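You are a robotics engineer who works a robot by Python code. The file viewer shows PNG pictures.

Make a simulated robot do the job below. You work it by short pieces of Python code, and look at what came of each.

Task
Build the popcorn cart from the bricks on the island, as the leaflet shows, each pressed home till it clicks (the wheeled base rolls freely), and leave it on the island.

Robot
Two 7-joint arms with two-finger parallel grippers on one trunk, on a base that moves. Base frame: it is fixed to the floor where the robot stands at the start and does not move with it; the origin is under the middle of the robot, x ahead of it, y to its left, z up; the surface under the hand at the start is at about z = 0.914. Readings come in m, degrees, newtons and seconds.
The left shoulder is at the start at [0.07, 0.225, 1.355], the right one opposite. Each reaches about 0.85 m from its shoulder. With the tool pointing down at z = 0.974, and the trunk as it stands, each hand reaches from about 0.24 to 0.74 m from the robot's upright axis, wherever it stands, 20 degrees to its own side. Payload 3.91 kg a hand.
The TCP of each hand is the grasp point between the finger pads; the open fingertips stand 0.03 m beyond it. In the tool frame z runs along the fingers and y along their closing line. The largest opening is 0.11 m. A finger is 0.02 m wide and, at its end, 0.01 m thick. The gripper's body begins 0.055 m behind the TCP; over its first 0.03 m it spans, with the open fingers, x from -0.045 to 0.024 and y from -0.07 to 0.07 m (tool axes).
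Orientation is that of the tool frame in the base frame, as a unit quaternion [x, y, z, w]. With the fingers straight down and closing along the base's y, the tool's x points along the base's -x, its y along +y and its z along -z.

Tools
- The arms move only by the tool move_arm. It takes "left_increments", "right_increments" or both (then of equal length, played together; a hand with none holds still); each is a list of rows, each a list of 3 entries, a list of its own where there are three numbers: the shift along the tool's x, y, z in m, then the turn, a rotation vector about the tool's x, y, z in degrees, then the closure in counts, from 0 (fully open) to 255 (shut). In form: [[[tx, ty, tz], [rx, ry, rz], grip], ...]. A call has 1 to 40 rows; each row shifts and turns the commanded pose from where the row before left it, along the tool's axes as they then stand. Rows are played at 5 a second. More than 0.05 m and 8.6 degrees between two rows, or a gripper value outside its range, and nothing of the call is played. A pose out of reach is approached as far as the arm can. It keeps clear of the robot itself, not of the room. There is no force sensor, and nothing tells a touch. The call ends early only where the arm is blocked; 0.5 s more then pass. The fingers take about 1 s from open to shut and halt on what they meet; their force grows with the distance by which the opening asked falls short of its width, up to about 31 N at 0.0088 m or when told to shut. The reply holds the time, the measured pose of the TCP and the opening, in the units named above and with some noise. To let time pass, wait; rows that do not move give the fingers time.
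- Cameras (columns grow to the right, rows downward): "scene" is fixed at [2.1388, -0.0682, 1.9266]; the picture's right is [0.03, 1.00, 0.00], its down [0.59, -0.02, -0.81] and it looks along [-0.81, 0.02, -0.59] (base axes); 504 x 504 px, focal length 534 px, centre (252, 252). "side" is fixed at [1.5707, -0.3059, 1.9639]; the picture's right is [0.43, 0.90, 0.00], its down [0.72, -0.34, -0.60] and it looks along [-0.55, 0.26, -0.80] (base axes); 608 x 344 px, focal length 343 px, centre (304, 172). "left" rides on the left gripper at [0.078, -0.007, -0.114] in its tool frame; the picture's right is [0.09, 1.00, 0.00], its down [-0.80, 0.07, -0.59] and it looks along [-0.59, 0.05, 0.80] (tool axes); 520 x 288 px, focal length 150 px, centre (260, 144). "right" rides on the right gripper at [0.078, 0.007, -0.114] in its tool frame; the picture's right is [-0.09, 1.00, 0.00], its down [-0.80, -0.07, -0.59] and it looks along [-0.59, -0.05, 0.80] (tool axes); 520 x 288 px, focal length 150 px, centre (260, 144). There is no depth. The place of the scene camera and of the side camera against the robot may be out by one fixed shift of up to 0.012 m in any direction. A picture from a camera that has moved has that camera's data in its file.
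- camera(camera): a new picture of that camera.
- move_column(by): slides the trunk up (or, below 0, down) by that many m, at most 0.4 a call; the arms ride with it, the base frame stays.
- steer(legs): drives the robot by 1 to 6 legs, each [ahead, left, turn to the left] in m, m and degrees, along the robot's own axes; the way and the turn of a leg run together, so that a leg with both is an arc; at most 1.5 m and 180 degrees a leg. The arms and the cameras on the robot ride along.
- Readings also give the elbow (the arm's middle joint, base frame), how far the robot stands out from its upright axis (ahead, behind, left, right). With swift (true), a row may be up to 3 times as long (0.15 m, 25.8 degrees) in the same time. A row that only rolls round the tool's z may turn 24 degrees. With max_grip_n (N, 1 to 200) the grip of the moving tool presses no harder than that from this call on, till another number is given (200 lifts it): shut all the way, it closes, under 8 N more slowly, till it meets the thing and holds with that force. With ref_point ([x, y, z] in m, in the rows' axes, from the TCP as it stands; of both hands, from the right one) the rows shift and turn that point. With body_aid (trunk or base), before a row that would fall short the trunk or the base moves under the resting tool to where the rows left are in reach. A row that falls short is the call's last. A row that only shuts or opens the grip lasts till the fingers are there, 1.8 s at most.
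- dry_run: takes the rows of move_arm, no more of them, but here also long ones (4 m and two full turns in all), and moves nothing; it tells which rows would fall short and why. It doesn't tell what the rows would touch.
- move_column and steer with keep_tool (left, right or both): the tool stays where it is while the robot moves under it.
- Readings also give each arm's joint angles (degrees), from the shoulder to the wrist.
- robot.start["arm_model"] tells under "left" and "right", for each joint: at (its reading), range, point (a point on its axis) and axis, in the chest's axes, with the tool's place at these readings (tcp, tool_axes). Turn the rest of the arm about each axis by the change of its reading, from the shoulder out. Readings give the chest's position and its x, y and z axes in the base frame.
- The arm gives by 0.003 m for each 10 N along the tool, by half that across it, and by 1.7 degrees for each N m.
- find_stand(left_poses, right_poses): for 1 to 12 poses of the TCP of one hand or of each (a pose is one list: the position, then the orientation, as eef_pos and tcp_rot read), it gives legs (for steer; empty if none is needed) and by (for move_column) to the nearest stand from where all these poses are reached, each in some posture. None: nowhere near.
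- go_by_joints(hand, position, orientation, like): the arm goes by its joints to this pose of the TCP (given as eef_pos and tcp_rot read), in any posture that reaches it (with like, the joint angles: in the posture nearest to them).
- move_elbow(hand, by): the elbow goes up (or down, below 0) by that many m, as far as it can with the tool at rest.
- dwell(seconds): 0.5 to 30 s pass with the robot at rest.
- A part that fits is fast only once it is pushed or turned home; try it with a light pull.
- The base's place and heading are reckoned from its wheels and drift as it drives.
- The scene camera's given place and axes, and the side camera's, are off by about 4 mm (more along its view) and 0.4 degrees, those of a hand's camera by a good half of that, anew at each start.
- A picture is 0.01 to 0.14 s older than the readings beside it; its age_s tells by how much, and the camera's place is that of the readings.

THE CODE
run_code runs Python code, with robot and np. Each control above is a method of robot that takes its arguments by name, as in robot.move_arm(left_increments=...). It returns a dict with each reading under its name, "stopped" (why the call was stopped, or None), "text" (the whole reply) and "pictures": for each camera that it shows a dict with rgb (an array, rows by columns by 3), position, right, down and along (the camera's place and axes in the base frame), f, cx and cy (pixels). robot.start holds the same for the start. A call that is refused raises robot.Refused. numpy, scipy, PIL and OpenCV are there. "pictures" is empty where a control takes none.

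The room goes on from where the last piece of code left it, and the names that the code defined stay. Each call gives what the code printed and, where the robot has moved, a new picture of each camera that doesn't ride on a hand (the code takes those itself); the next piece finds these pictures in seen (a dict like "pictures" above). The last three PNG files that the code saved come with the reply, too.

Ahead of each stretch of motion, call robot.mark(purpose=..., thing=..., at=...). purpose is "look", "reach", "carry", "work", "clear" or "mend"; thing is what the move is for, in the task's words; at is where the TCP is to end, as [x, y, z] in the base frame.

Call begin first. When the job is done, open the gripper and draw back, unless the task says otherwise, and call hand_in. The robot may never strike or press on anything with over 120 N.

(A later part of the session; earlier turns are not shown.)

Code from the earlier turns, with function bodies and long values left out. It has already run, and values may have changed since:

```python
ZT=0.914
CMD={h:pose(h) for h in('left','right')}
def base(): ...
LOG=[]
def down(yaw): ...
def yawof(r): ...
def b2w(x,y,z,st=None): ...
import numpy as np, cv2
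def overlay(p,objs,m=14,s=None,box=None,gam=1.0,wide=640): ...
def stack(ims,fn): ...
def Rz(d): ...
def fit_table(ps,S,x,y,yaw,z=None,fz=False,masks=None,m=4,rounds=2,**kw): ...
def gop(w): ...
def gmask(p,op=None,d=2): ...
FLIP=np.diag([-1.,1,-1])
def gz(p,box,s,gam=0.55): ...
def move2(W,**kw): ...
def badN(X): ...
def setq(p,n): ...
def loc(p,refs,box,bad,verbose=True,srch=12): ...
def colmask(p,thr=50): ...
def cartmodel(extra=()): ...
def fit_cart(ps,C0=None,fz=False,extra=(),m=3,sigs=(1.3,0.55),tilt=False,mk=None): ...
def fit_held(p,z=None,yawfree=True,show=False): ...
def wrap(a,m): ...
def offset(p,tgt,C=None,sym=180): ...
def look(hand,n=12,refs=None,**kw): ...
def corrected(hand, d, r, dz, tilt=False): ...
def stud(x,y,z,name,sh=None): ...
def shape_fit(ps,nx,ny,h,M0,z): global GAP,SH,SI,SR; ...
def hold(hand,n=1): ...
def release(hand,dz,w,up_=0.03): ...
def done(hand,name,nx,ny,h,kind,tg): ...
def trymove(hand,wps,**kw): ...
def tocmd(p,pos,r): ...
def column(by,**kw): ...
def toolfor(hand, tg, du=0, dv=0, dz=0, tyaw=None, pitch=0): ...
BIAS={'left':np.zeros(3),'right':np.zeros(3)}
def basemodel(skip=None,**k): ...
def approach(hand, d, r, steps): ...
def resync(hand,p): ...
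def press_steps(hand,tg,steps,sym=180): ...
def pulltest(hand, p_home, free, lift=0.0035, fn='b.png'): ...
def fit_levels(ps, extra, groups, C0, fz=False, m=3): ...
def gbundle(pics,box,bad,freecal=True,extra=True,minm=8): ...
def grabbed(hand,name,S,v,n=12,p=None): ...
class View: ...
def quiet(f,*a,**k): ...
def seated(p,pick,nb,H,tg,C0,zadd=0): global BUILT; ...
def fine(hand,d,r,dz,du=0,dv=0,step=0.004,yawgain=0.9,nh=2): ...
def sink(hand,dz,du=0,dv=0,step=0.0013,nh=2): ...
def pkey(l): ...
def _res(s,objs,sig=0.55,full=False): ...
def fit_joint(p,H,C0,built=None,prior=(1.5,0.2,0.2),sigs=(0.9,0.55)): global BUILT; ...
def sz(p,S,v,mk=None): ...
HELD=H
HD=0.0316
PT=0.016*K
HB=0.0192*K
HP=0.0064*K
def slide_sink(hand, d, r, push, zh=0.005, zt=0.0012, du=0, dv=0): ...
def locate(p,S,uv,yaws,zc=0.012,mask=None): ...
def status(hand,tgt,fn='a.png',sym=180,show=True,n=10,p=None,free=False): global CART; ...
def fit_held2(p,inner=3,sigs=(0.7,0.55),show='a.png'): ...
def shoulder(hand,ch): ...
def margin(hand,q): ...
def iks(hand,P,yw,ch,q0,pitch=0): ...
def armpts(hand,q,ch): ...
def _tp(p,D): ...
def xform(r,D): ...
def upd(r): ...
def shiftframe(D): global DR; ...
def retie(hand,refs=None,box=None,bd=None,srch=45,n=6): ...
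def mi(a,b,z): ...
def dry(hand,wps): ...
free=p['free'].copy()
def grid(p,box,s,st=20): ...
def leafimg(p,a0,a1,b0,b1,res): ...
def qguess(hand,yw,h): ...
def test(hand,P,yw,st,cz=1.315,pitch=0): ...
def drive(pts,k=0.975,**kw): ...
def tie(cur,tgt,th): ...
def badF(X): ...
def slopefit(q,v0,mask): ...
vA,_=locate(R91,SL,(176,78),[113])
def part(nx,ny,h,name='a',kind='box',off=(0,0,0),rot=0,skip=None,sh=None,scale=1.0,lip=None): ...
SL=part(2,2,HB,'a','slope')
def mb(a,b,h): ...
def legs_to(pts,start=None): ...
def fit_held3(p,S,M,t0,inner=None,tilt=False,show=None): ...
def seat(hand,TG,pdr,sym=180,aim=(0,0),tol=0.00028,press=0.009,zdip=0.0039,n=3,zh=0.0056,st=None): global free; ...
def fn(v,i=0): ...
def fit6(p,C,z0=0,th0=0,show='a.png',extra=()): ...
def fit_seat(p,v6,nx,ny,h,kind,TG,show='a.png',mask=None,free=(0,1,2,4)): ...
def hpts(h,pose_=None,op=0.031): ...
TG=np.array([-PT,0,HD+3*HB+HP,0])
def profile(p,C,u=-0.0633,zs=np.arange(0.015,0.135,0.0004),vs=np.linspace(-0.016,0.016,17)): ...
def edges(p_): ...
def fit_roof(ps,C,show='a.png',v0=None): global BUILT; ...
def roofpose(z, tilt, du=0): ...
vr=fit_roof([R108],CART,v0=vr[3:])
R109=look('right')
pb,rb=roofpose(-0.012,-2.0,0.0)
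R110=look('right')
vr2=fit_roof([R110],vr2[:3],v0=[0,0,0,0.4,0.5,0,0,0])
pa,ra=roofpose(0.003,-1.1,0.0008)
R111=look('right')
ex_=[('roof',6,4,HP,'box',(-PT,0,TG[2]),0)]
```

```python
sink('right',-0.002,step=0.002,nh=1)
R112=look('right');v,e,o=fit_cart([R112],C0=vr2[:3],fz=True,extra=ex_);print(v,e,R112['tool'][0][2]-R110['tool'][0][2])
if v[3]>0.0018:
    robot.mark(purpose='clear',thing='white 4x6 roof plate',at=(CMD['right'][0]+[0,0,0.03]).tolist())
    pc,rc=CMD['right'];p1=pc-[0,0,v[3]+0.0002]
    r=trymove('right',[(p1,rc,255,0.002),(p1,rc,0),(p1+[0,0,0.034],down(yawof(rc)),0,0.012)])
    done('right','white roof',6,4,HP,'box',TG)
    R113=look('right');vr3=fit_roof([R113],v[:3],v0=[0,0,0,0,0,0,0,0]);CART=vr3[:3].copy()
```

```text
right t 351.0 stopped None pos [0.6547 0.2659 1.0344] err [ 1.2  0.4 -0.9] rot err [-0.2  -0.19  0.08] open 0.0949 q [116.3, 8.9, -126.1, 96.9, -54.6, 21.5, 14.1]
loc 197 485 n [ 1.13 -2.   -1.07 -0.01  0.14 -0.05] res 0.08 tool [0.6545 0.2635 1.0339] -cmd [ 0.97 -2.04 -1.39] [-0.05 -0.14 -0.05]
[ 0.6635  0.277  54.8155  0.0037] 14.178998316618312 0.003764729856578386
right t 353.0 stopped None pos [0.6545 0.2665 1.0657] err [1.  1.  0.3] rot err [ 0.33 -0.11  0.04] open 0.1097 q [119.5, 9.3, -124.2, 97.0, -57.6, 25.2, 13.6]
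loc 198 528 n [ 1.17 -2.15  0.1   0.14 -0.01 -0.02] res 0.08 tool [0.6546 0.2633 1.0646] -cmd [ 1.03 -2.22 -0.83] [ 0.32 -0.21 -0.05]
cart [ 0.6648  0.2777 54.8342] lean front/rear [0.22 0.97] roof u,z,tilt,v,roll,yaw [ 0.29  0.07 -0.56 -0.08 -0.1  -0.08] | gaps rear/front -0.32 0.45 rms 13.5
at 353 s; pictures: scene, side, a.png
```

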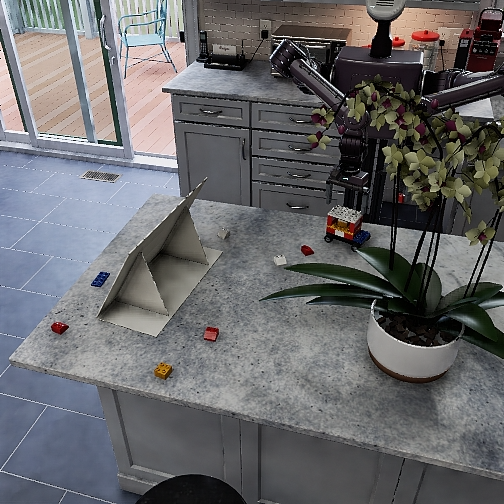

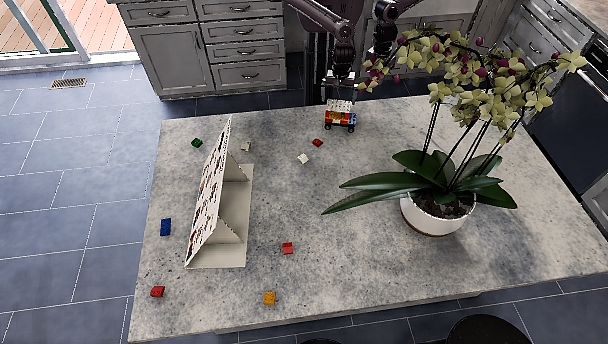

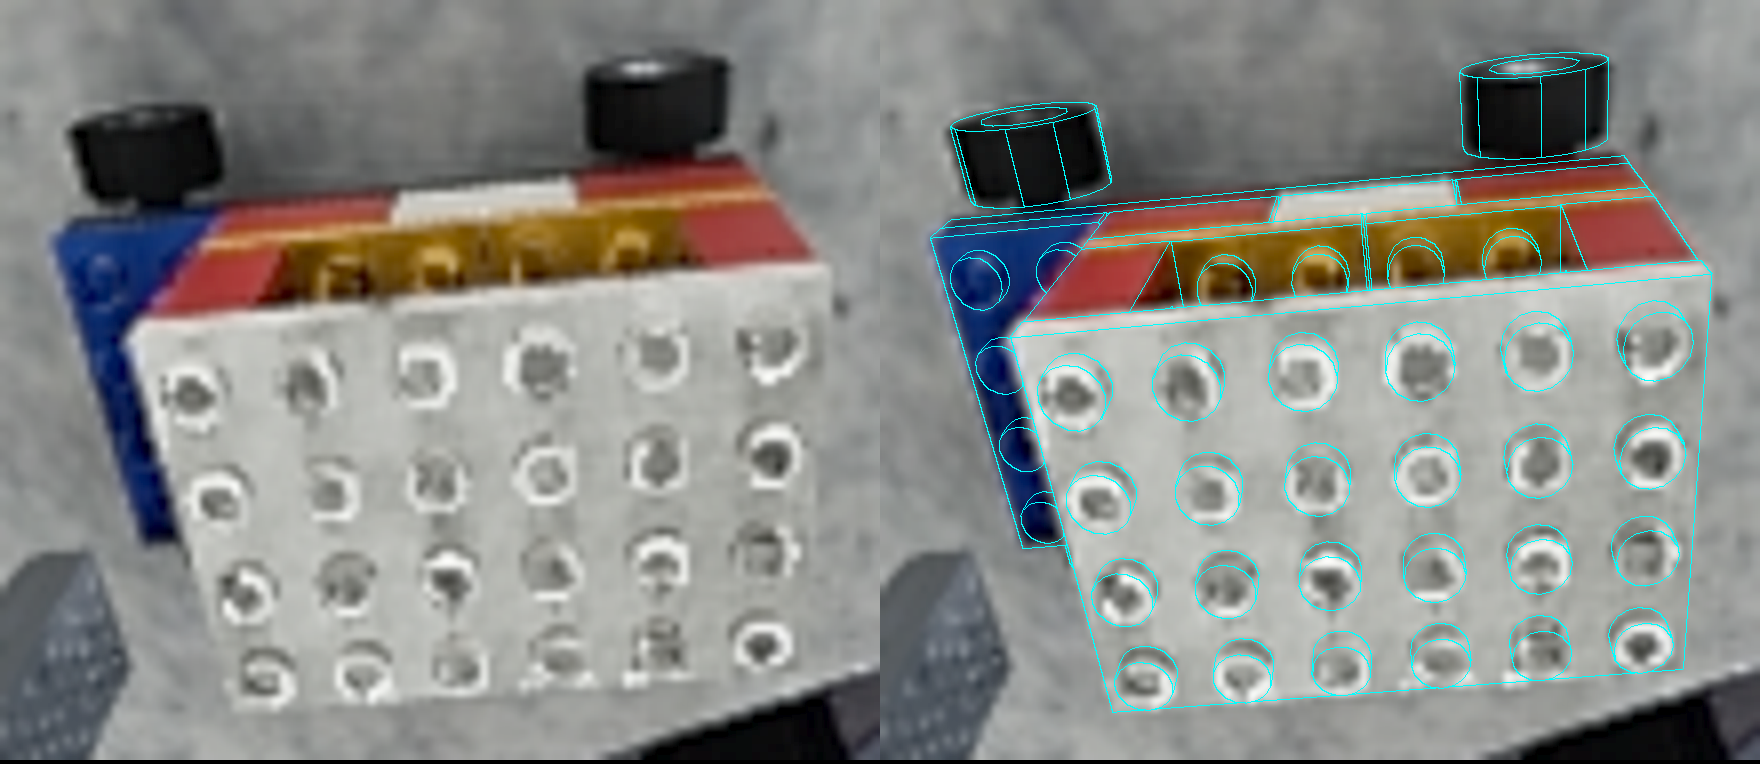

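```python
ZR=HD+3*HB+2*HP;hd=base()[2]
HELD['left']['t']=np.array([-0.0016,0.0,0.03726]);BIAS['left']=np.array([0.0002,-0.0025,0.0003]);BIAS['right']=np.array([0.001,-0.002,-0.0003])
TGL=np.array([PT,PT,ZR,90])
pl,rl=toolfor('left',TGL,dz=0.016,tyaw=-90);pl0,rl0=CMD['left'];p0,r0=CMD['right']
g=gop(0.05);ph=np.r_[vA[:2],0.98]-BIAS['right']
wr=[(np.r_[p0[:2]*0.3+ph[:2]*0.7,1.055],down(125),g,0.03),(ph,down(vA[2]),g,0.025),(ph,down(vA[2]),g)]
wl=[(pl0,rl0,255),(pl0,rl0,255),(pl+[0,0.01,0.016],rl,255,0.035),(pl,rl,255,0.009),(pl,rl,255),(pl,rl,255)]
robot.mark(purpose='carry',thing='red slope',at=(pl-[0,0,0.016]).tolist())
r=move2({'right':wr,'left':wl})
if r:
    p,d,r=status('left',TGL,sym=360);status('left',TGL,sym=360,p=p,free=True,show=False)
```

```text
right t 356.1 stopped None pos [0.7256 0.1428 0.9804] err [-0.2  0.3  0.1] rot err [ 0.1  -0.06  0.11] open 0.0501 q [102.0, 14.2, -126.9, 71.7, -60.4, 21.0, 18.6]
left t 356.1 stopped None pos [0.6597 0.3042 1.0682] err [ 0.2  0.8 -0.4] rot err [-0.11  0.04 -0.25] open 0.0304 q [110.3, 12.7, -111.8, 95.4, -70.9, 17.9, 154.3]
[199] offset [-1.   -0.27 15.33] rot [-0.02  0.15 -0.22] | cart [ 0.6648  0.278  54.8215] held d [0.01 0.   0.  ] rms 14.8 | tool-cmd [-0.1  -3.14 -0.37] n [ 0.1 -3.1 -0.7 -0.  -0.  -0.1]
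[199] offset [-1.02  0.13 15.33] rot [-0.02  0.15 -0.34] | cart [ 0.6648  0.278  54.8162] held d [0.41 0.01 0.13] rms 14.7 | tool-cmd [-0.1  -3.14 -0.37] n [ 0.1 -3.1 -0.7 -0.  -0.  -0.1]
at 356 s; pictures: scene, side, a.png
```

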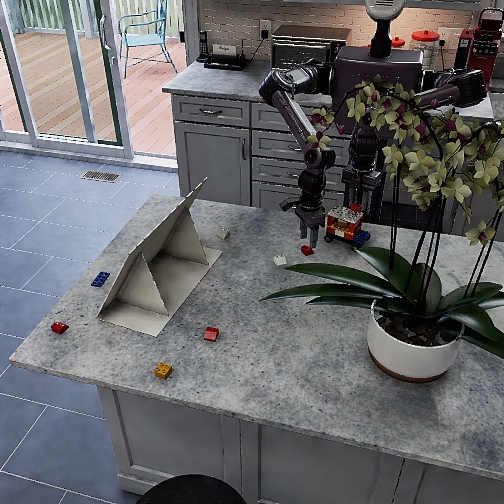

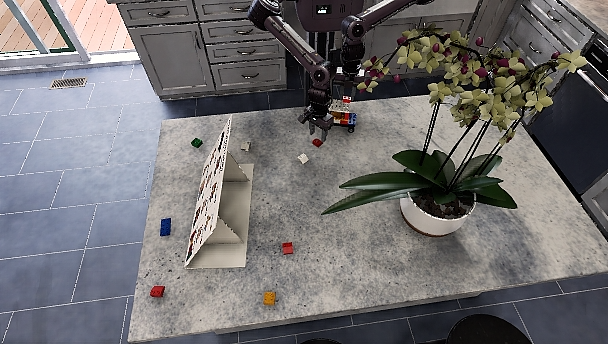

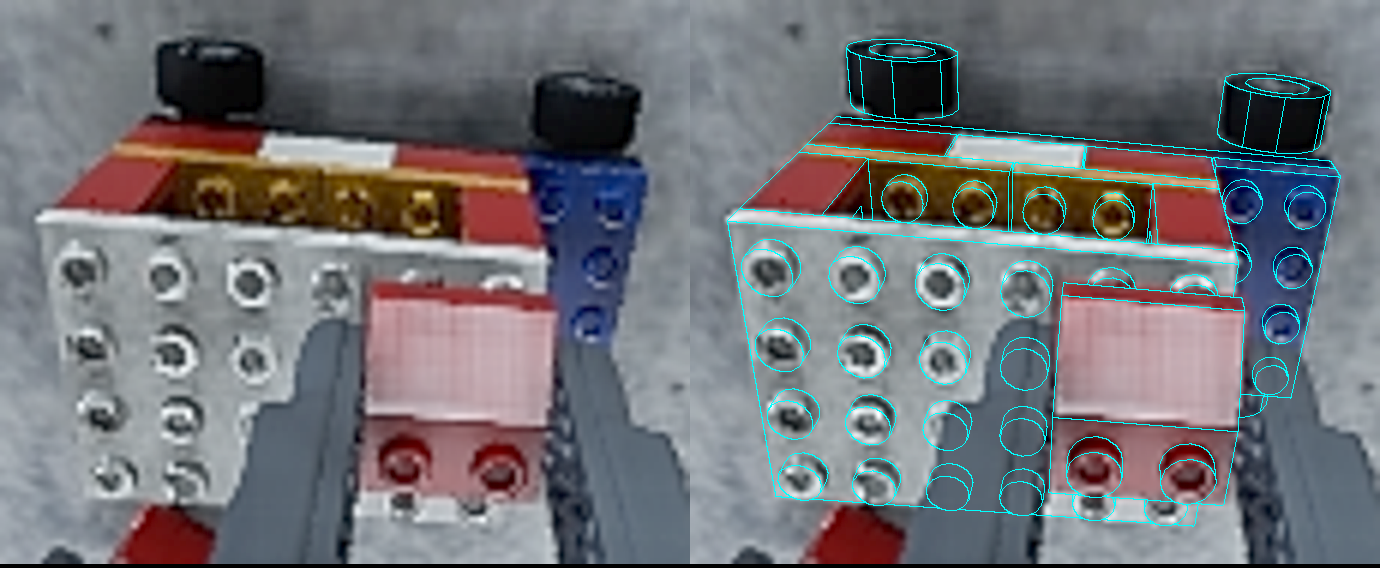

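```python
HELD['left']['t']=np.array([-0.00095,0.0,0.0364])
p,d,r=status('left',TGL,sym=360,p=p,show=False)
fine('left',d,r,0.0062)
p,d,r=status('left',TGL,sym=360,show=False)
robot.mark(purpose='work',thing='red slope',at=(CMD['left'][0]-[0,0,0.006]).tolist())
p,d,r,ok=seat('left',TGL,(p,d,r),sym=360,press=0)
```

```text
[199] offset [-1.03  0.37 16.19] rot [-0.02  0.15 -0.23] | cart [ 0.6648  0.278  54.8301] held d [0. 0. 0.] rms 14.8 | tool-cmd [-0.1  -3.14 -0.37] n [ 0.1 -3.1 -0.7 -0.  -0.  -0.1]
left t 357.1 stopped None pos [0.66   0.3045 1.0581] err [-0.4  0.6 -0.5] rot err [-0.07  0.14  0.05] open 0.0304 q [109.1, 12.7, -112.3, 95.1, -70.4, 16.8, 154.6]
[200] offset [0.48 0.96 5.48] rot [0.13 0.12 0.3 ] | cart [ 0.6649  0.2781 54.804 ] held d [ 0.01 -0.   -0.  ] rms 14.2 | tool-cmd [-0.5  -2.21 -1.09] n [-0.  -3.4 -0.   0.  -0.1 -0. ]
left t 357.8 stopped None pos [0.6593 0.3041 1.0579] err [-1.6  1.1 -0.8] rot err [-0.07  0.14  0.05] open 0.0304 q [109.1, 12.5, -112.3, 95.0, -70.4, 16.9, 154.5]
[201] offset [-0.35  0.38  5.91] rot [0.12 0.13 0.33] | cart [ 0.6649  0.278  54.7534] held d [ 0.  0. -0.] rms 14.1 | tool-cmd [-0.95 -2.27 -0.78] n [ 0.8 -2.1 -1.1 -0.   0.  -0.1]
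left t 358.5 stopped None pos [0.6614 0.3044 1.0564] err [ 0.   1.4 -2. ] rot err [ 0.04  0.11 -0.19] open 0.0304 q [109.1, 12.5, -112.5, 94.7, -70.3, 17.0, 153.8]
[202] offset [ 0.74 -0.56  5.21] rot [ 0.2   0.13 -0.15] | cart [ 0.6649  0.278  54.7694] held d [-0.  0. -0.] rms 14.3 | tool-cmd [-0.05 -2.03 -1.18] n [-0.2 -2.4 -0.5  0.1 -0.  -0.1]
left t 359.2 stopped None pos [0.6604 0.3025 1.0577] err [-0.1 -0.2 -1.1] rot err [ 0.04  0.11 -0.19] open 0.0304 q [109.1, 12.4, -112.3, 94.8, -70.4, 17.0, 153.9]
[203] offset [-0.    0.09  5.67] rot [ 0.18  0.13 -0.17] | cart [ 0.6649  0.278  54.7694] held d [0. 0. 0.] rms 13.9 | tool-cmd [-0.14 -1.97 -1.11] n [ 0.  -2.4 -1.   0.   0.  -0.1]
left t 360.5 stopped None pos [0.6589 0.3042 1.0565] err [-1.6  1.4  1.6] rot err [ 0.04  0.11 -0.19] open 0.0304 q [108.8, 12.5, -112.5, 94.7, -70.2, 16.6, 153.9]
[204] offset [-0.13 -0.12  3.54] rot [ 0.08  0.14 -0.15] | cart [ 0.6648  0.2779 54.76  ] held d [0. 0. 0.] rms 14.4 | tool-cmd [-0.2  -2.21  0.73] n [ 0.8 -3.5 -0.3 -0.   0.  -0.1]
at 361 s; pictures: scene, side, a.png
```

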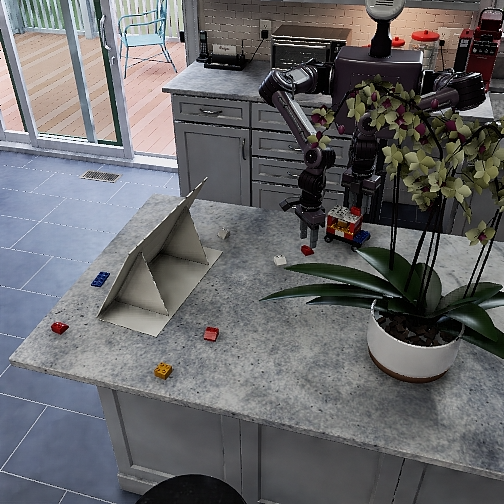

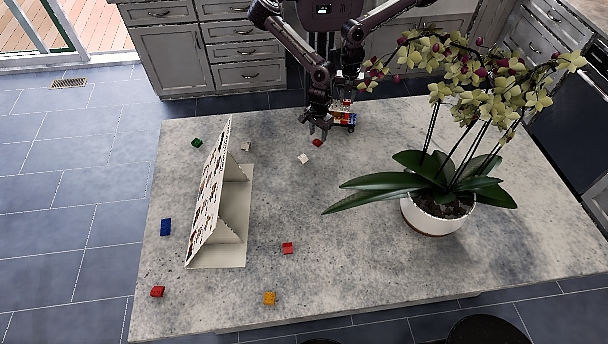

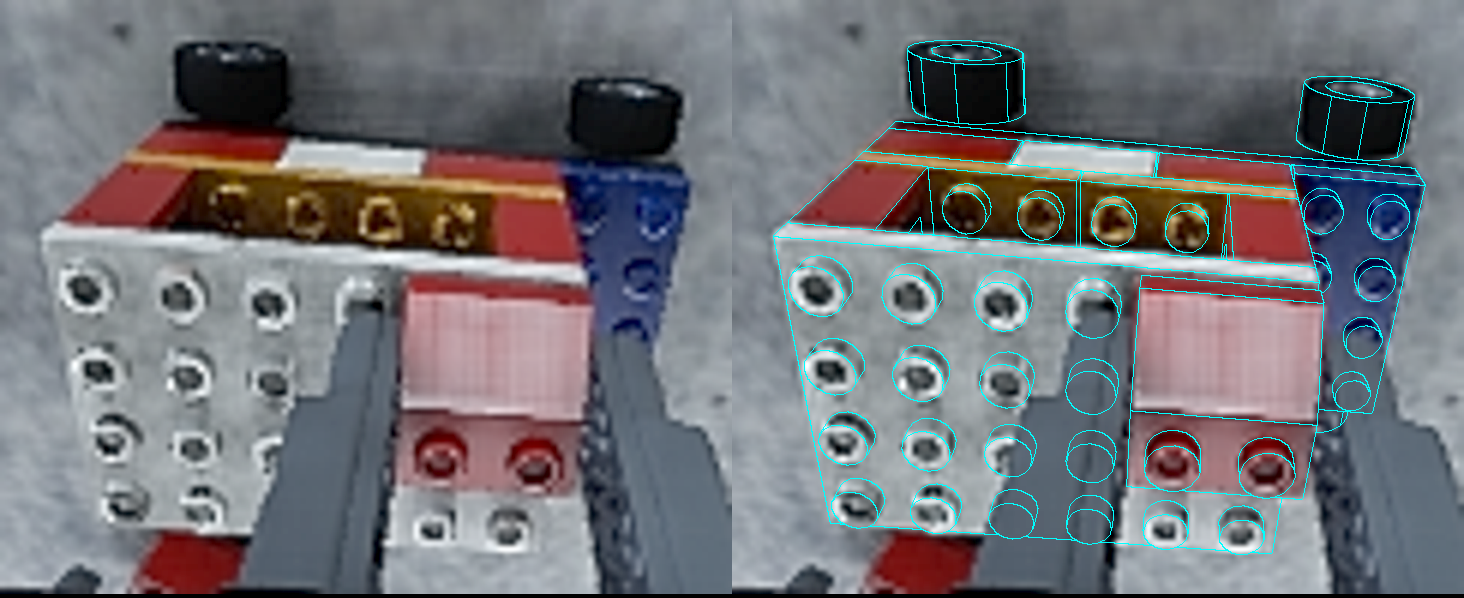

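```python
sink('left',0.009,step=0.0018)
p,d,r=status('left',TGL,sym=360)
```

```text
left t 362.0 stopped None pos [0.6587 0.3035 1.0525] err [-1.8  0.7  6.6] rot err [-0.11  0.04 -0.19] open 0.0304 q [108.2, 12.1, -112.6, 94.0, -70.0, 16.3, 153.6]
[205] offset [-0.18 -0.14  0.21] rot [ 0.02  0.15 -0.1 ] | cart [ 0.6642  0.277  54.7416] held d [-0.  0. -0.] rms 14.4 | tool-cmd [-0.89 -3.13  6.4 ] n [ 0.9 -2.7 -1.2 -0.1 -0.  -0.1]
at 362 s; pictures: scene, side, a.png
```

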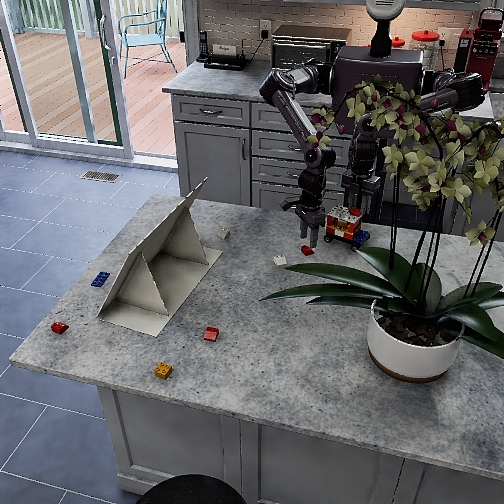

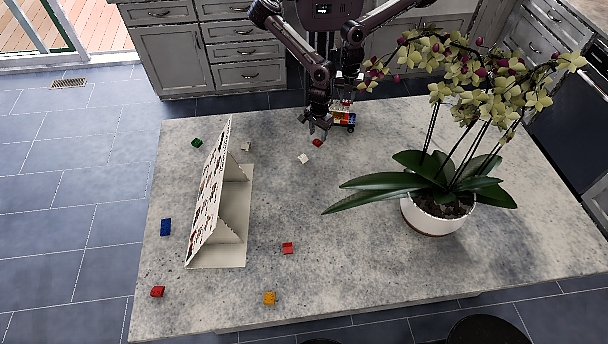

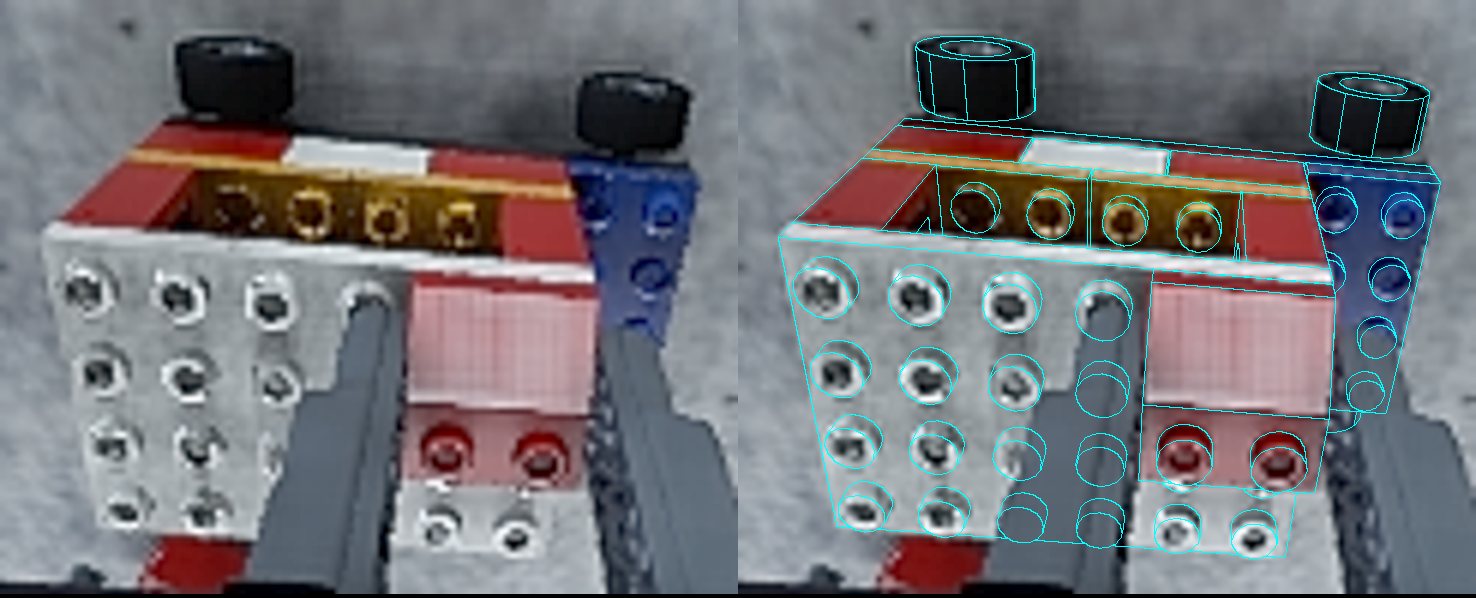

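```python
q,a,b=pulltest('left',p,free,lift=0.004)
R114=look('right');v,e,o=fit_table([R114['q']],SL,*vA,masks=[gmask(R114)]);print(v,e);vA2=v
stack([overlay(R114['q'],o,wide=450)],'a.png')
```

```text
left t 363.1 stopped None pos [0.6598 0.3015 1.0555] err [-0.  -0.  -1.9] rot err [ 0.18  0.18 -0.08] open 0.0304 q [108.6, 12.2, -112.1, 94.5, -70.7, 16.7, 153.9]
loc 206 658 n [ 1.96 -1.75 -0.15 -0.07  0.06 -0.14] res 0.07 tool [0.6598 0.299  1.0559] -cmd [ 0.02 -2.6  -1.42] [ 0.08  0.23 -0.21]
hand rose 3.69 cart rose 3.75 [ 0.6642  0.2764 54.7118  0.0032]
loc 207 383 n [-0.01 -2.06 -0.01  0.06 -0.01 -0.03] res 0.06 tool [0.7246 0.1404 0.9812] -cmd [-1.13 -2.13  0.9 ] [ 0.07 -0.24  0.09]
[  0.7264   0.1407 112.826 ] 5.849328122532083
at 363 s; pictures: scene, side, b.png, a.png
```

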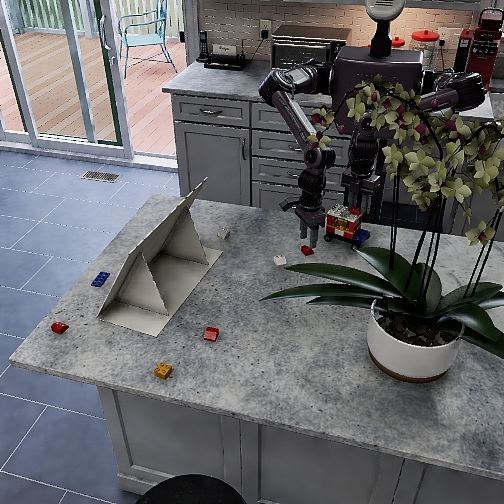

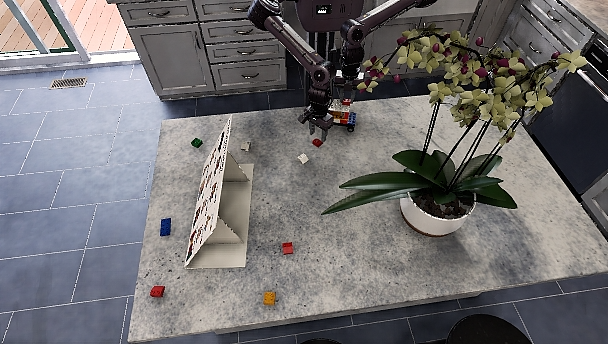

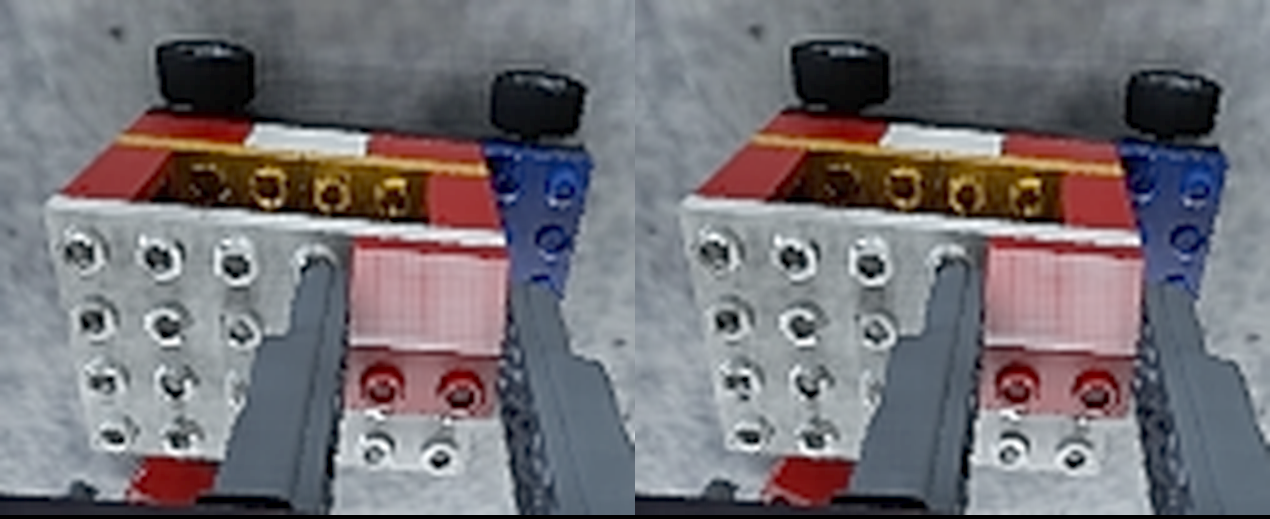

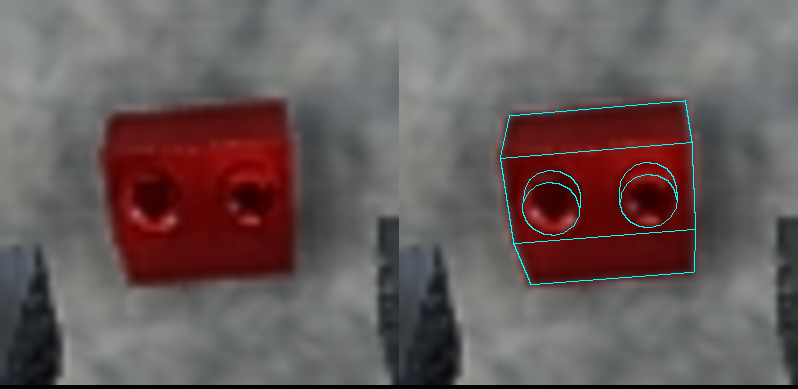

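```python
robot.mark(purpose='reach',thing='red slope',at=np.r_[vA2[:2],0.951].tolist())
pl0,rl0=CMD['left'];p1=pl0-[0,0,0.0037];gl=gop(0.046)
wl=[(p1,rl0,255,0.002)]+[(p1,rl0,gl)]*4+[(p1+[0,0,0.028],rl0,gl,0.014),(b2w(0.38,0.17,1.10),down(hd-65),gop(0.052))]
pc,rc=tocmd(R114,np.r_[vA2[:2],ZT+0.030+0.007],down(vA2[2]))
wr=[(pc+[0,0,0.012],rc,gop(0.048),0.007),(pc,rc,gop(0.046),0.004),(pc,rc,gop(0.046)),(pc,rc,gop(0.046))]+[(pc,rc,255)]*5
r=move2({'left':wl,'right':wr})
done('left','red slope',2,2,HB,'slope',TGL)
R115=look('right')
pt,Mt=R115['tool'];t=Mt.T@(np.r_[vA2[:2],ZT]-pt);print(t);t[1]=0
HELD['right']=dict(name='red slope',S=SL,M=FLIP@Rz(0),t=t,pick=R115)
print(fit_held(R115)[1]);M_,t_=fit_held2(R115,inner=4)
```

```text
left t 366.9 stopped None pos [0.6257 0.4759 1.0999] err [-2.6 -0.9 -0.1] rot err [-0.16 -0.01  0.09] open 0.0524 q [125.9, 44.6, -120.2, 127.9, -71.6, 17.1, 104.6]
right t 366.9 stopped None pos [0.7276 0.1431 0.9514] err [0.1 0.3 1.3] rot err [-0.29  0.19 -0.1 ] open 0.0301 q [98.0, 12.3, -127.8, 67.7, -58.8, 20.0, 18.2]
loc 208 335 n [-1.55 -1.38  0.87  0.07 -0.05  0.12] res 0.06 tool [0.7271 0.1427 0.9512] -cmd [-0.42 -0.16  1.11] [-0.25  0.06 -0.14]
[0.0014 0.0013 0.0372]
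held t [-0.67  0.03 37.21] dyaw -0.92 rms 5.6
[-0.0007  0.      0.0372]
held t [-0.73 -0.17 37.21] dyaw -0.18 rms 4.5
at 367 s; pictures: scene, side, a.png
```

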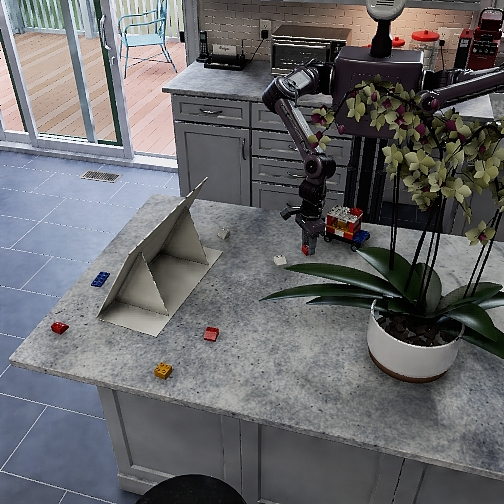

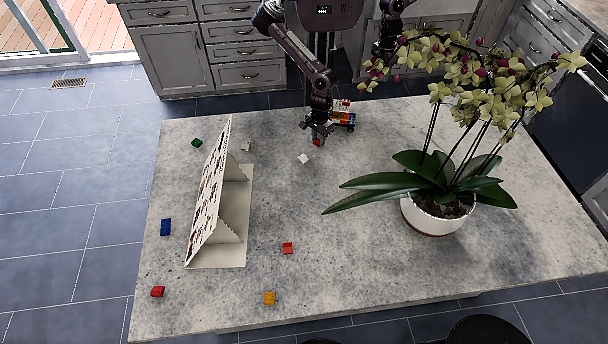

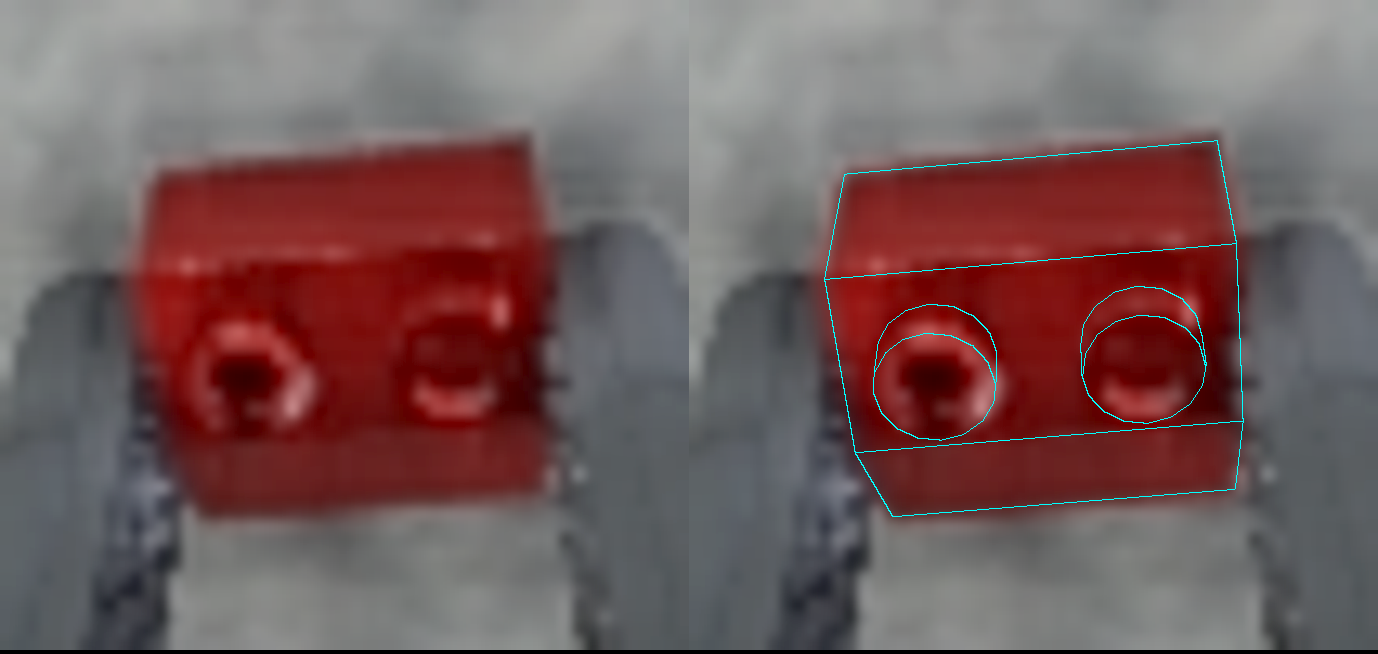

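```python
HELD['right']['t']=np.array([-0.0006,0,0.0372]);BIAS['right']=np.array([0.0008,-0.002,0.0])
TG=np.array([-3*PT,PT,ZR,90])
ph,rh=toolfor('right',TG,dz=0.016,tyaw=90);p0,r0=CMD['right']
wps=[(p0+[0,0,0.03],r0,255,0.03),(np.r_[p0[:2]*0.7+ph[:2]*0.3,1.072],down(127),255,0.035),(ph+[0,0,0.013],rh,255,0.035),(ph,rh,255,0.008),(ph,rh,255),(ph,rh,255)]
robot.mark(purpose='carry',thing='red slope',at=(ph-[0,0,0.016]).tolist())
r=trymove('right',wps)
if r: p,d,r=status('right',TG,sym=360);status('right',TG,sym=360,p=p,free=True,show=False);fit_levels([p],(),[[10],[11]],CART)
```

```text
right t 370.0 stopped None pos [0.6226 0.2485 1.0695] err [-0.7 -0.4  0.7] rot err [-0.14 -0.07  0.09] open 0.0301 q [115.7, 17.8, -117.5, 104.1, -65.7, 18.9, 12.0]
[209] offset [-0.49 -0.43 15.09] rot [-0.03  0.02 -0.2 ] | cart [ 0.6631  0.2766 54.921 ] held d [-0. -0. -0.] rms 12.7 | tool-cmd [-0.07 -3.24 -0.91] n [ 0.1 -2.3 -0.1 -0.   0.1 -0.1]
[209] offset [-0.46 -0.39 15.09] rot [-0.03  0.02 -0.17] | cart [ 0.6631  0.2766 54.9029] held d [-0.07 -0.06 -0.01] rms 12.8 | tool-cmd [-0.07 -3.24 -0.91] n [ 0.1 -2.3 -0.1 -0.   0.1 -0.1]
levels [ 0.6631  0.2765 54.8558] [0.16 0.16] 14.3
at 370 s; pictures: scene, side, a.png
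```

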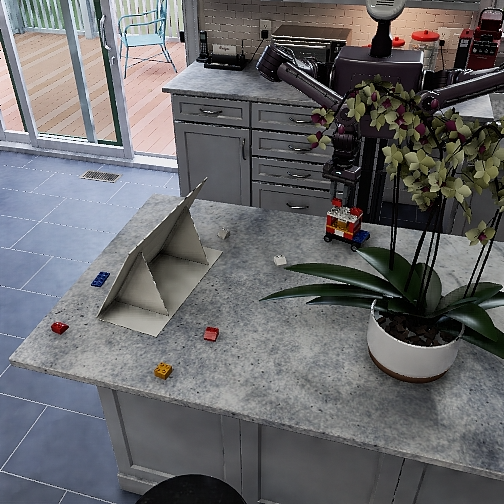

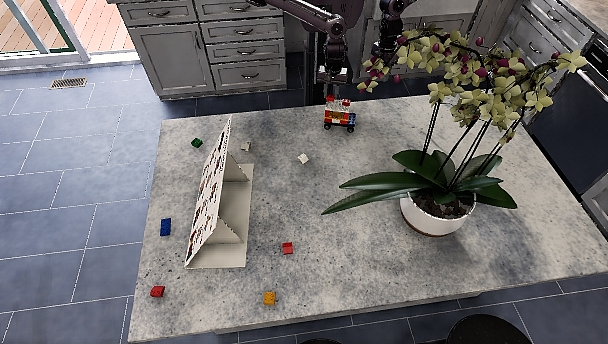

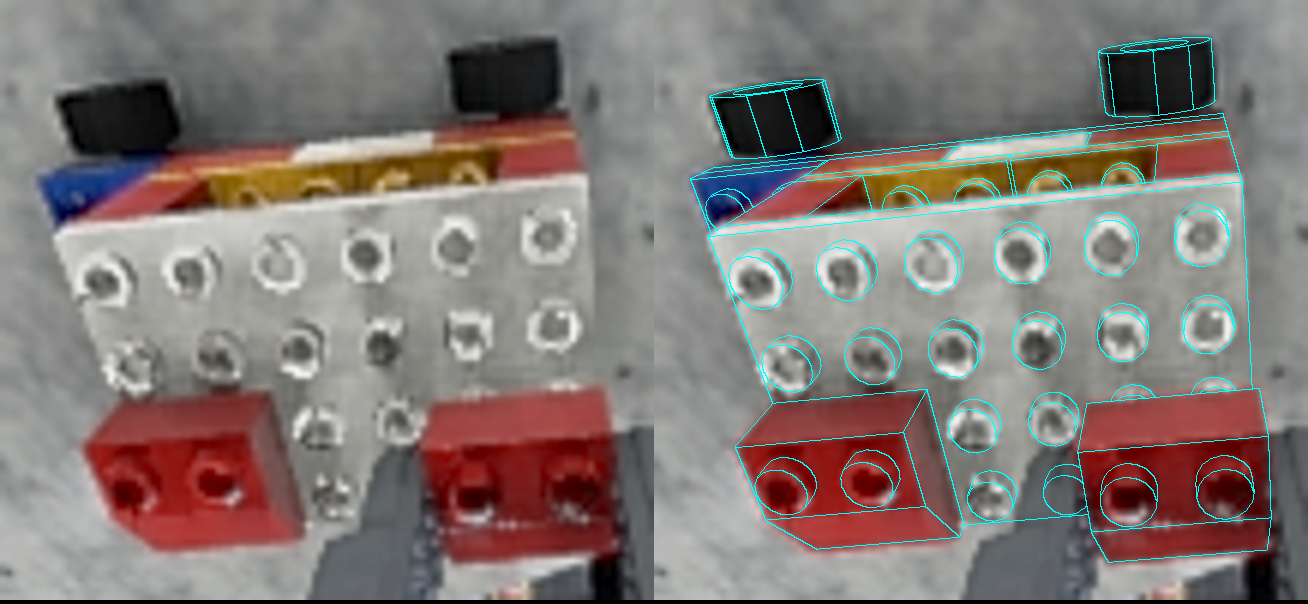

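```python
p,d,r=status('right',TG,sym=360,p=p,show=False)
fine('right',d*[0.6,0.3,1],r*0,0.0062)
p,d,r=status('right',TG,sym=360,show=False)
robot.mark(purpose='work',thing='red slope',at=(CMD['right'][0]-[0,0,0.006]).tolist())
p,d,r,ok=seat('right',TG,(p,d,r),sym=360,press=0)
```

```text
[209] offset [-0.52 -0.45 15.09] rot [-0.03  0.02 -0.18] | cart [ 0.6631  0.2766 54.9038] held d [-0. -0. -0.] rms 12.8 | tool-cmd [-0.07 -3.24 -0.91] n [ 0.1 -2.3 -0.1 -0.   0.1 -0.1]
right t 371.1 stopped None pos [0.6234 0.2479 1.0596] err [ 0.1 -1.3 -0.4] rot err [-0.14 -0.07  0.09] open 0.0301 q [114.6, 17.3, -117.9, 103.5, -65.1, 17.9, 12.0]
[210] offset [ 0.96 -1.27  5.37] rot [-0.03  0.03 -0.2 ] | cart [ 0.6632  0.2766 54.8717] held d [-0. -0.  0.] rms 13.6 | tool-cmd [ 1.38 -2.84 -1.74] n [-0.  -2.8  1.1  0.1  0.1 -0. ]
right t 371.8 stopped None pos [0.6224 0.2501 1.0596] err [ 0.7  1.  -0.6] rot err [-0.14 -0.07  0.09] open 0.0301 q [114.6, 17.4, -117.8, 103.9, -65.2, 17.8, 12.3]
[211] offset [0.49 0.49 5.81] rot [-0.05 -0.02 -0.26] | cart [ 0.6631  0.2766 54.9342] held d [-0.01 -0.    0.  ] rms 13.7 | tool-cmd [ 1.19 -2.21 -1.53] n [ 0.2 -2.9 -0.6  0.1  0.1  0. ]
right t 372.5 stopped None pos [0.6224 0.2492 1.0594] err [ 0.5  0.8 -0.6] rot err [-0.14 -0.07  0.09] open 0.0301 q [114.7, 17.5, -117.8, 103.8, -65.2, 17.9, 12.1]
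[212] offset [ 0.1  -0.35  6.21] rot [-0.04 -0.01 -0.24] | cart [ 0.6631  0.2766 54.9111] held d [-0.01 -0.    0.  ] rms 13.5 | tool-cmd [ 1.57 -2.28 -0.92] n [ 0.2 -2.2  0.3  0.2  0.1  0. ]
right t 373.2 stopped None pos [0.6228 0.2475 1.059 ] err [ 1.3 -1.1 -0.7] rot err [-0.14 -0.07  0.09] open 0.0301 q [114.6, 17.6, -117.9, 104.0, -65.1, 17.8, 12.1]
[213] offset [-0.61 -0.27  5.6 ] rot [-0.04 -0.01 -0.26] | cart [ 0.6631  0.2765 54.9259] held d [-0. -0. -0.] rms 12.9 | tool-cmd [ 1.39 -3.03 -1.23] n [-0.2 -2.7  0.4  0.1  0.1 -0.1]
not centred
at 373 s; pictures: scene, side
```

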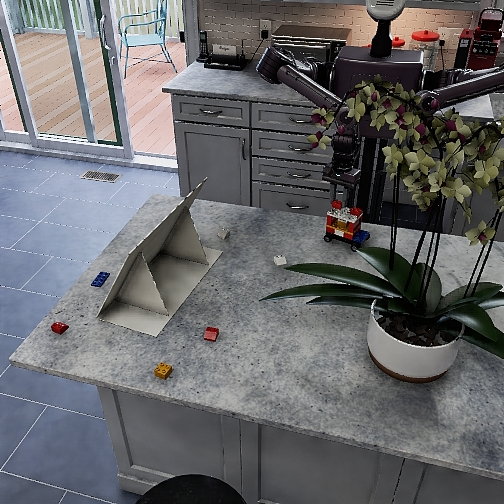

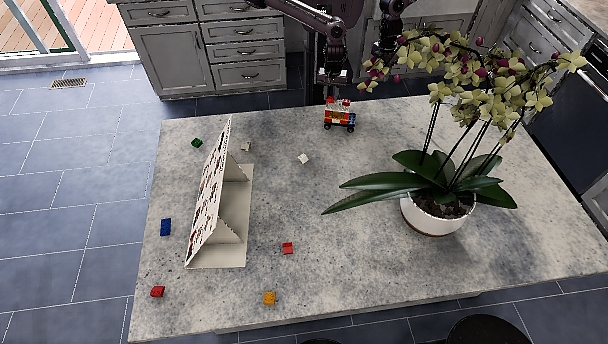

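```python
free=p['free'].copy()
slide_sink('right',d*[0.8,0.8,1],r*0,(0,0),zh=0.0054,zt=0.0017)
p,d,r=status('right',TG,sym=360,show=False)
```

```text
right t 374.5 stopped None pos [0.6235 0.2482 1.0564] err [ 1.9 -0.9  0.6] rot err [-0.11  0.04  0.09] open 0.0301 q [114.3, 17.5, -118.0, 103.7, -65.0, 17.6, 12.0]
[214] offset [ 0.38 -0.5   3.36] rot [-0.05 -0.01 -0.17] | cart [ 0.6627  0.276  54.837 ] held d [-0.01 -0.    0.  ] rms 12.9 | tool-cmd [ 1.6  -3.29  0.43] n [ 1.  -2.4  0.5  0.2 -0.1 -0.1]
at 375 s; pictures: scene, side
```

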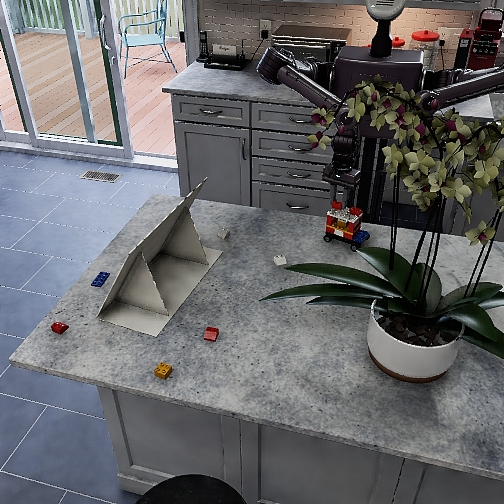

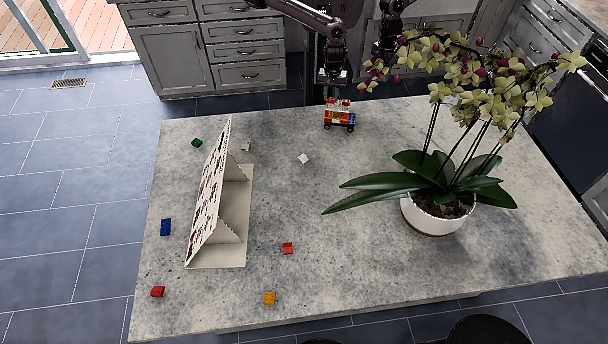

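```python
sink('right',0.0045,step=0.0015,dv=0.0003,nh=1)
p,d,r=status('right',TG,sym=360,show=False);v6=fit6(p,CART,show=None)
if abs(v6[5])<1.8:
    sink('right',0.0045,step=0.0015)
    p,d,r=status('right',TG,sym=360);v6=fit6(p,CART,show=None)
```

```text
right t 375.6 stopped None pos [0.6233 0.2502 1.057 ] err [1.9 0.9 5.7] rot err [-0.14 -0.07 -0.02] open 0.0301 q [114.1, 17.2, -118.0, 103.2, -65.0, 17.6, 11.9]
[215] offset [ 0.38 -0.47  3.3 ] rot [-0.03 -0.04 -0.22] | cart [ 0.6637  0.2775 54.8464] held d [-0.01 -0.    0.  ] rms 13.2 | tool-cmd [ 2.82 -2.05  4.87] n [ 0.9 -2.3  0.9  0.1 -0.1 -0. ]
cart [ 0.6635  0.2767 55.0065  0.0004 -0.138   0.3733] 13.3
held in cart frame [ 0.51 -0.29  2.59] [-0.24 -0.41 89.62]
right t 376.7 stopped None pos [0.6233 0.2497 1.0563] err [1.9 0.4 9.5] rot err [-0.04 -0.11 -0.16] open 0.0301 q [113.9, 17.2, -117.9, 103.0, -64.9, 17.5, 11.8]
[216] offset [ 0.38 -0.5   3.08] rot [-0.07 -0.23 -0.28] | cart [ 0.6641  0.2781 54.8765] held d [-0. -0.  0.] rms 12.9 | tool-cmd [ 3.22 -1.54  9.15] n [ 0.5 -2.8  0.7  0.1  0.   0. ]
cart [ 0.6641  0.278  54.9932  0.0008  0.1015 -0.1369] 13.0
held in cart frame [ 0.77 -0.15  2.34] [-0.21  0.06 89.6 ]
at 377 s; pictures: scene, side, a.png
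```

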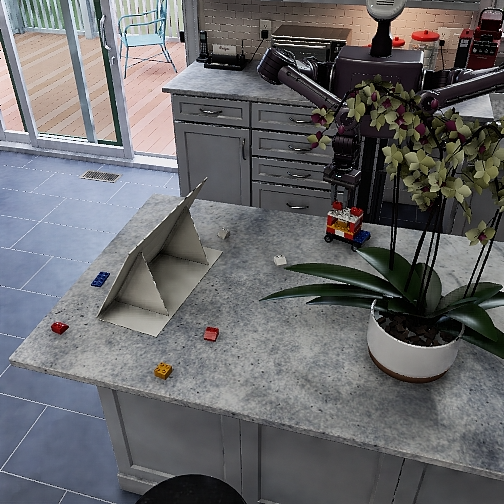

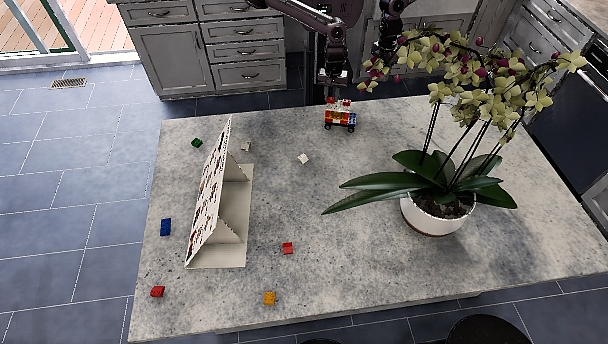

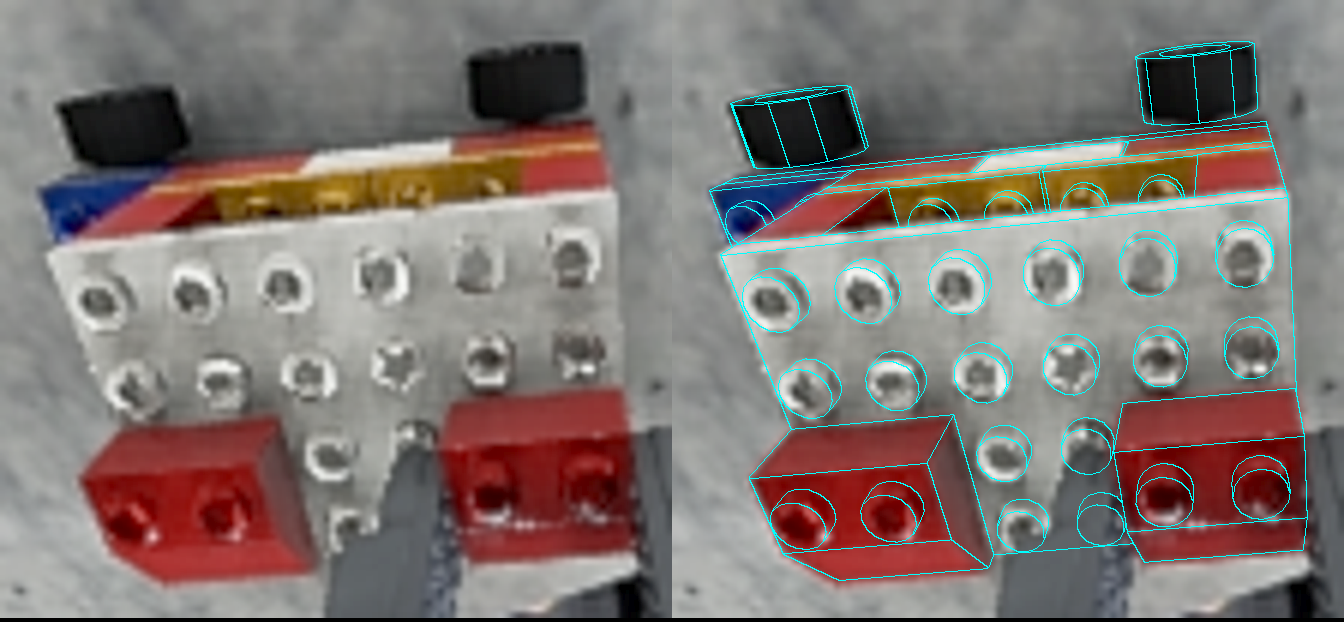

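```python
robot.mark(purpose='mend',thing='red slope',at=(CMD['right'][0]+[0,0,0.012]).tolist())
for p_ in(R115,LOG[209],p): fit_held3(p_,SL,FLIP@Rz(0),HELD['right']['t'],inner=None,tilt=False)
sink('right',-0.0128,step=0.0045,du=0.0006,nh=2)
p,d,r=status('right',TG,sym=360,show=False)
```

```text
208 [ 0.16  0.09 35.45] [-0.66] 5.6
209 [ 2.13  0.21 31.78] [-0.5] 10.2
216 [ 1.84  0.02 32.04] [-0.06] 9.6
right t 377.8 stopped None pos [0.6239 0.2504 1.0582] err [ 2.2  0.6 -1.4] rot err [-0.11  0.04 -0.02] open 0.0301 q [114.4, 17.4, -117.5, 103.8, -65.4, 17.7, 12.1]
[217] offset [0.72 0.43 5.79] rot [-0.04 -0.03 -0.15] | cart [ 0.6633  0.277  54.854 ] held d [-0.01 -0.    0.  ] rms 13.3 | tool-cmd [ 1.6  -2.23 -0.94] n [ 0.8 -2.2 -0.8  0.   0.1 -0.2]
at 378 s; pictures: scene, side
```

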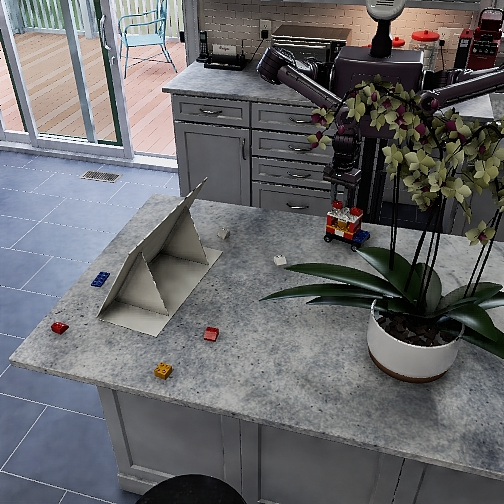

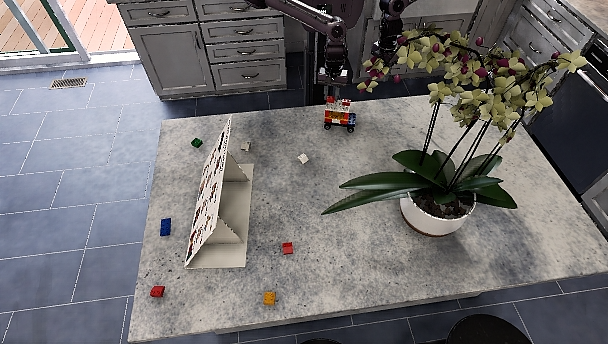

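```python
free=p['free'].copy()
robot.mark(purpose='work',thing='red slope',at=(CMD['right'][0]-[0,0,0.006]).tolist())
slide_sink('right',d-[0,0.00035,0],r*0,(0,0),zh=0.0052,zt=0.0008)
p,d,r=status('right',TG,sym=360,show=False)
```

```text
right t 379.3 stopped None pos [0.6236 0.2501 1.0566] err [2.2 1.  2. ] rot err [-0.   -0.   -0.02] open 0.0301 q [113.9, 17.4, -117.8, 103.6, -65.2, 17.4, 11.9]
[218] offset [0.16 0.94 2.33] rot [-0.01 -0.04 -0.36] | cart [ 0.6636  0.2768 55.076 ] held d [-0.01 -0.    0.  ] rms 13.8 | tool-cmd [ 1.58 -2.13  0.59] n [ 0.6 -3.1  0.1  0.   0.1 -0.1]
at 379 s; pictures: scene, side
```

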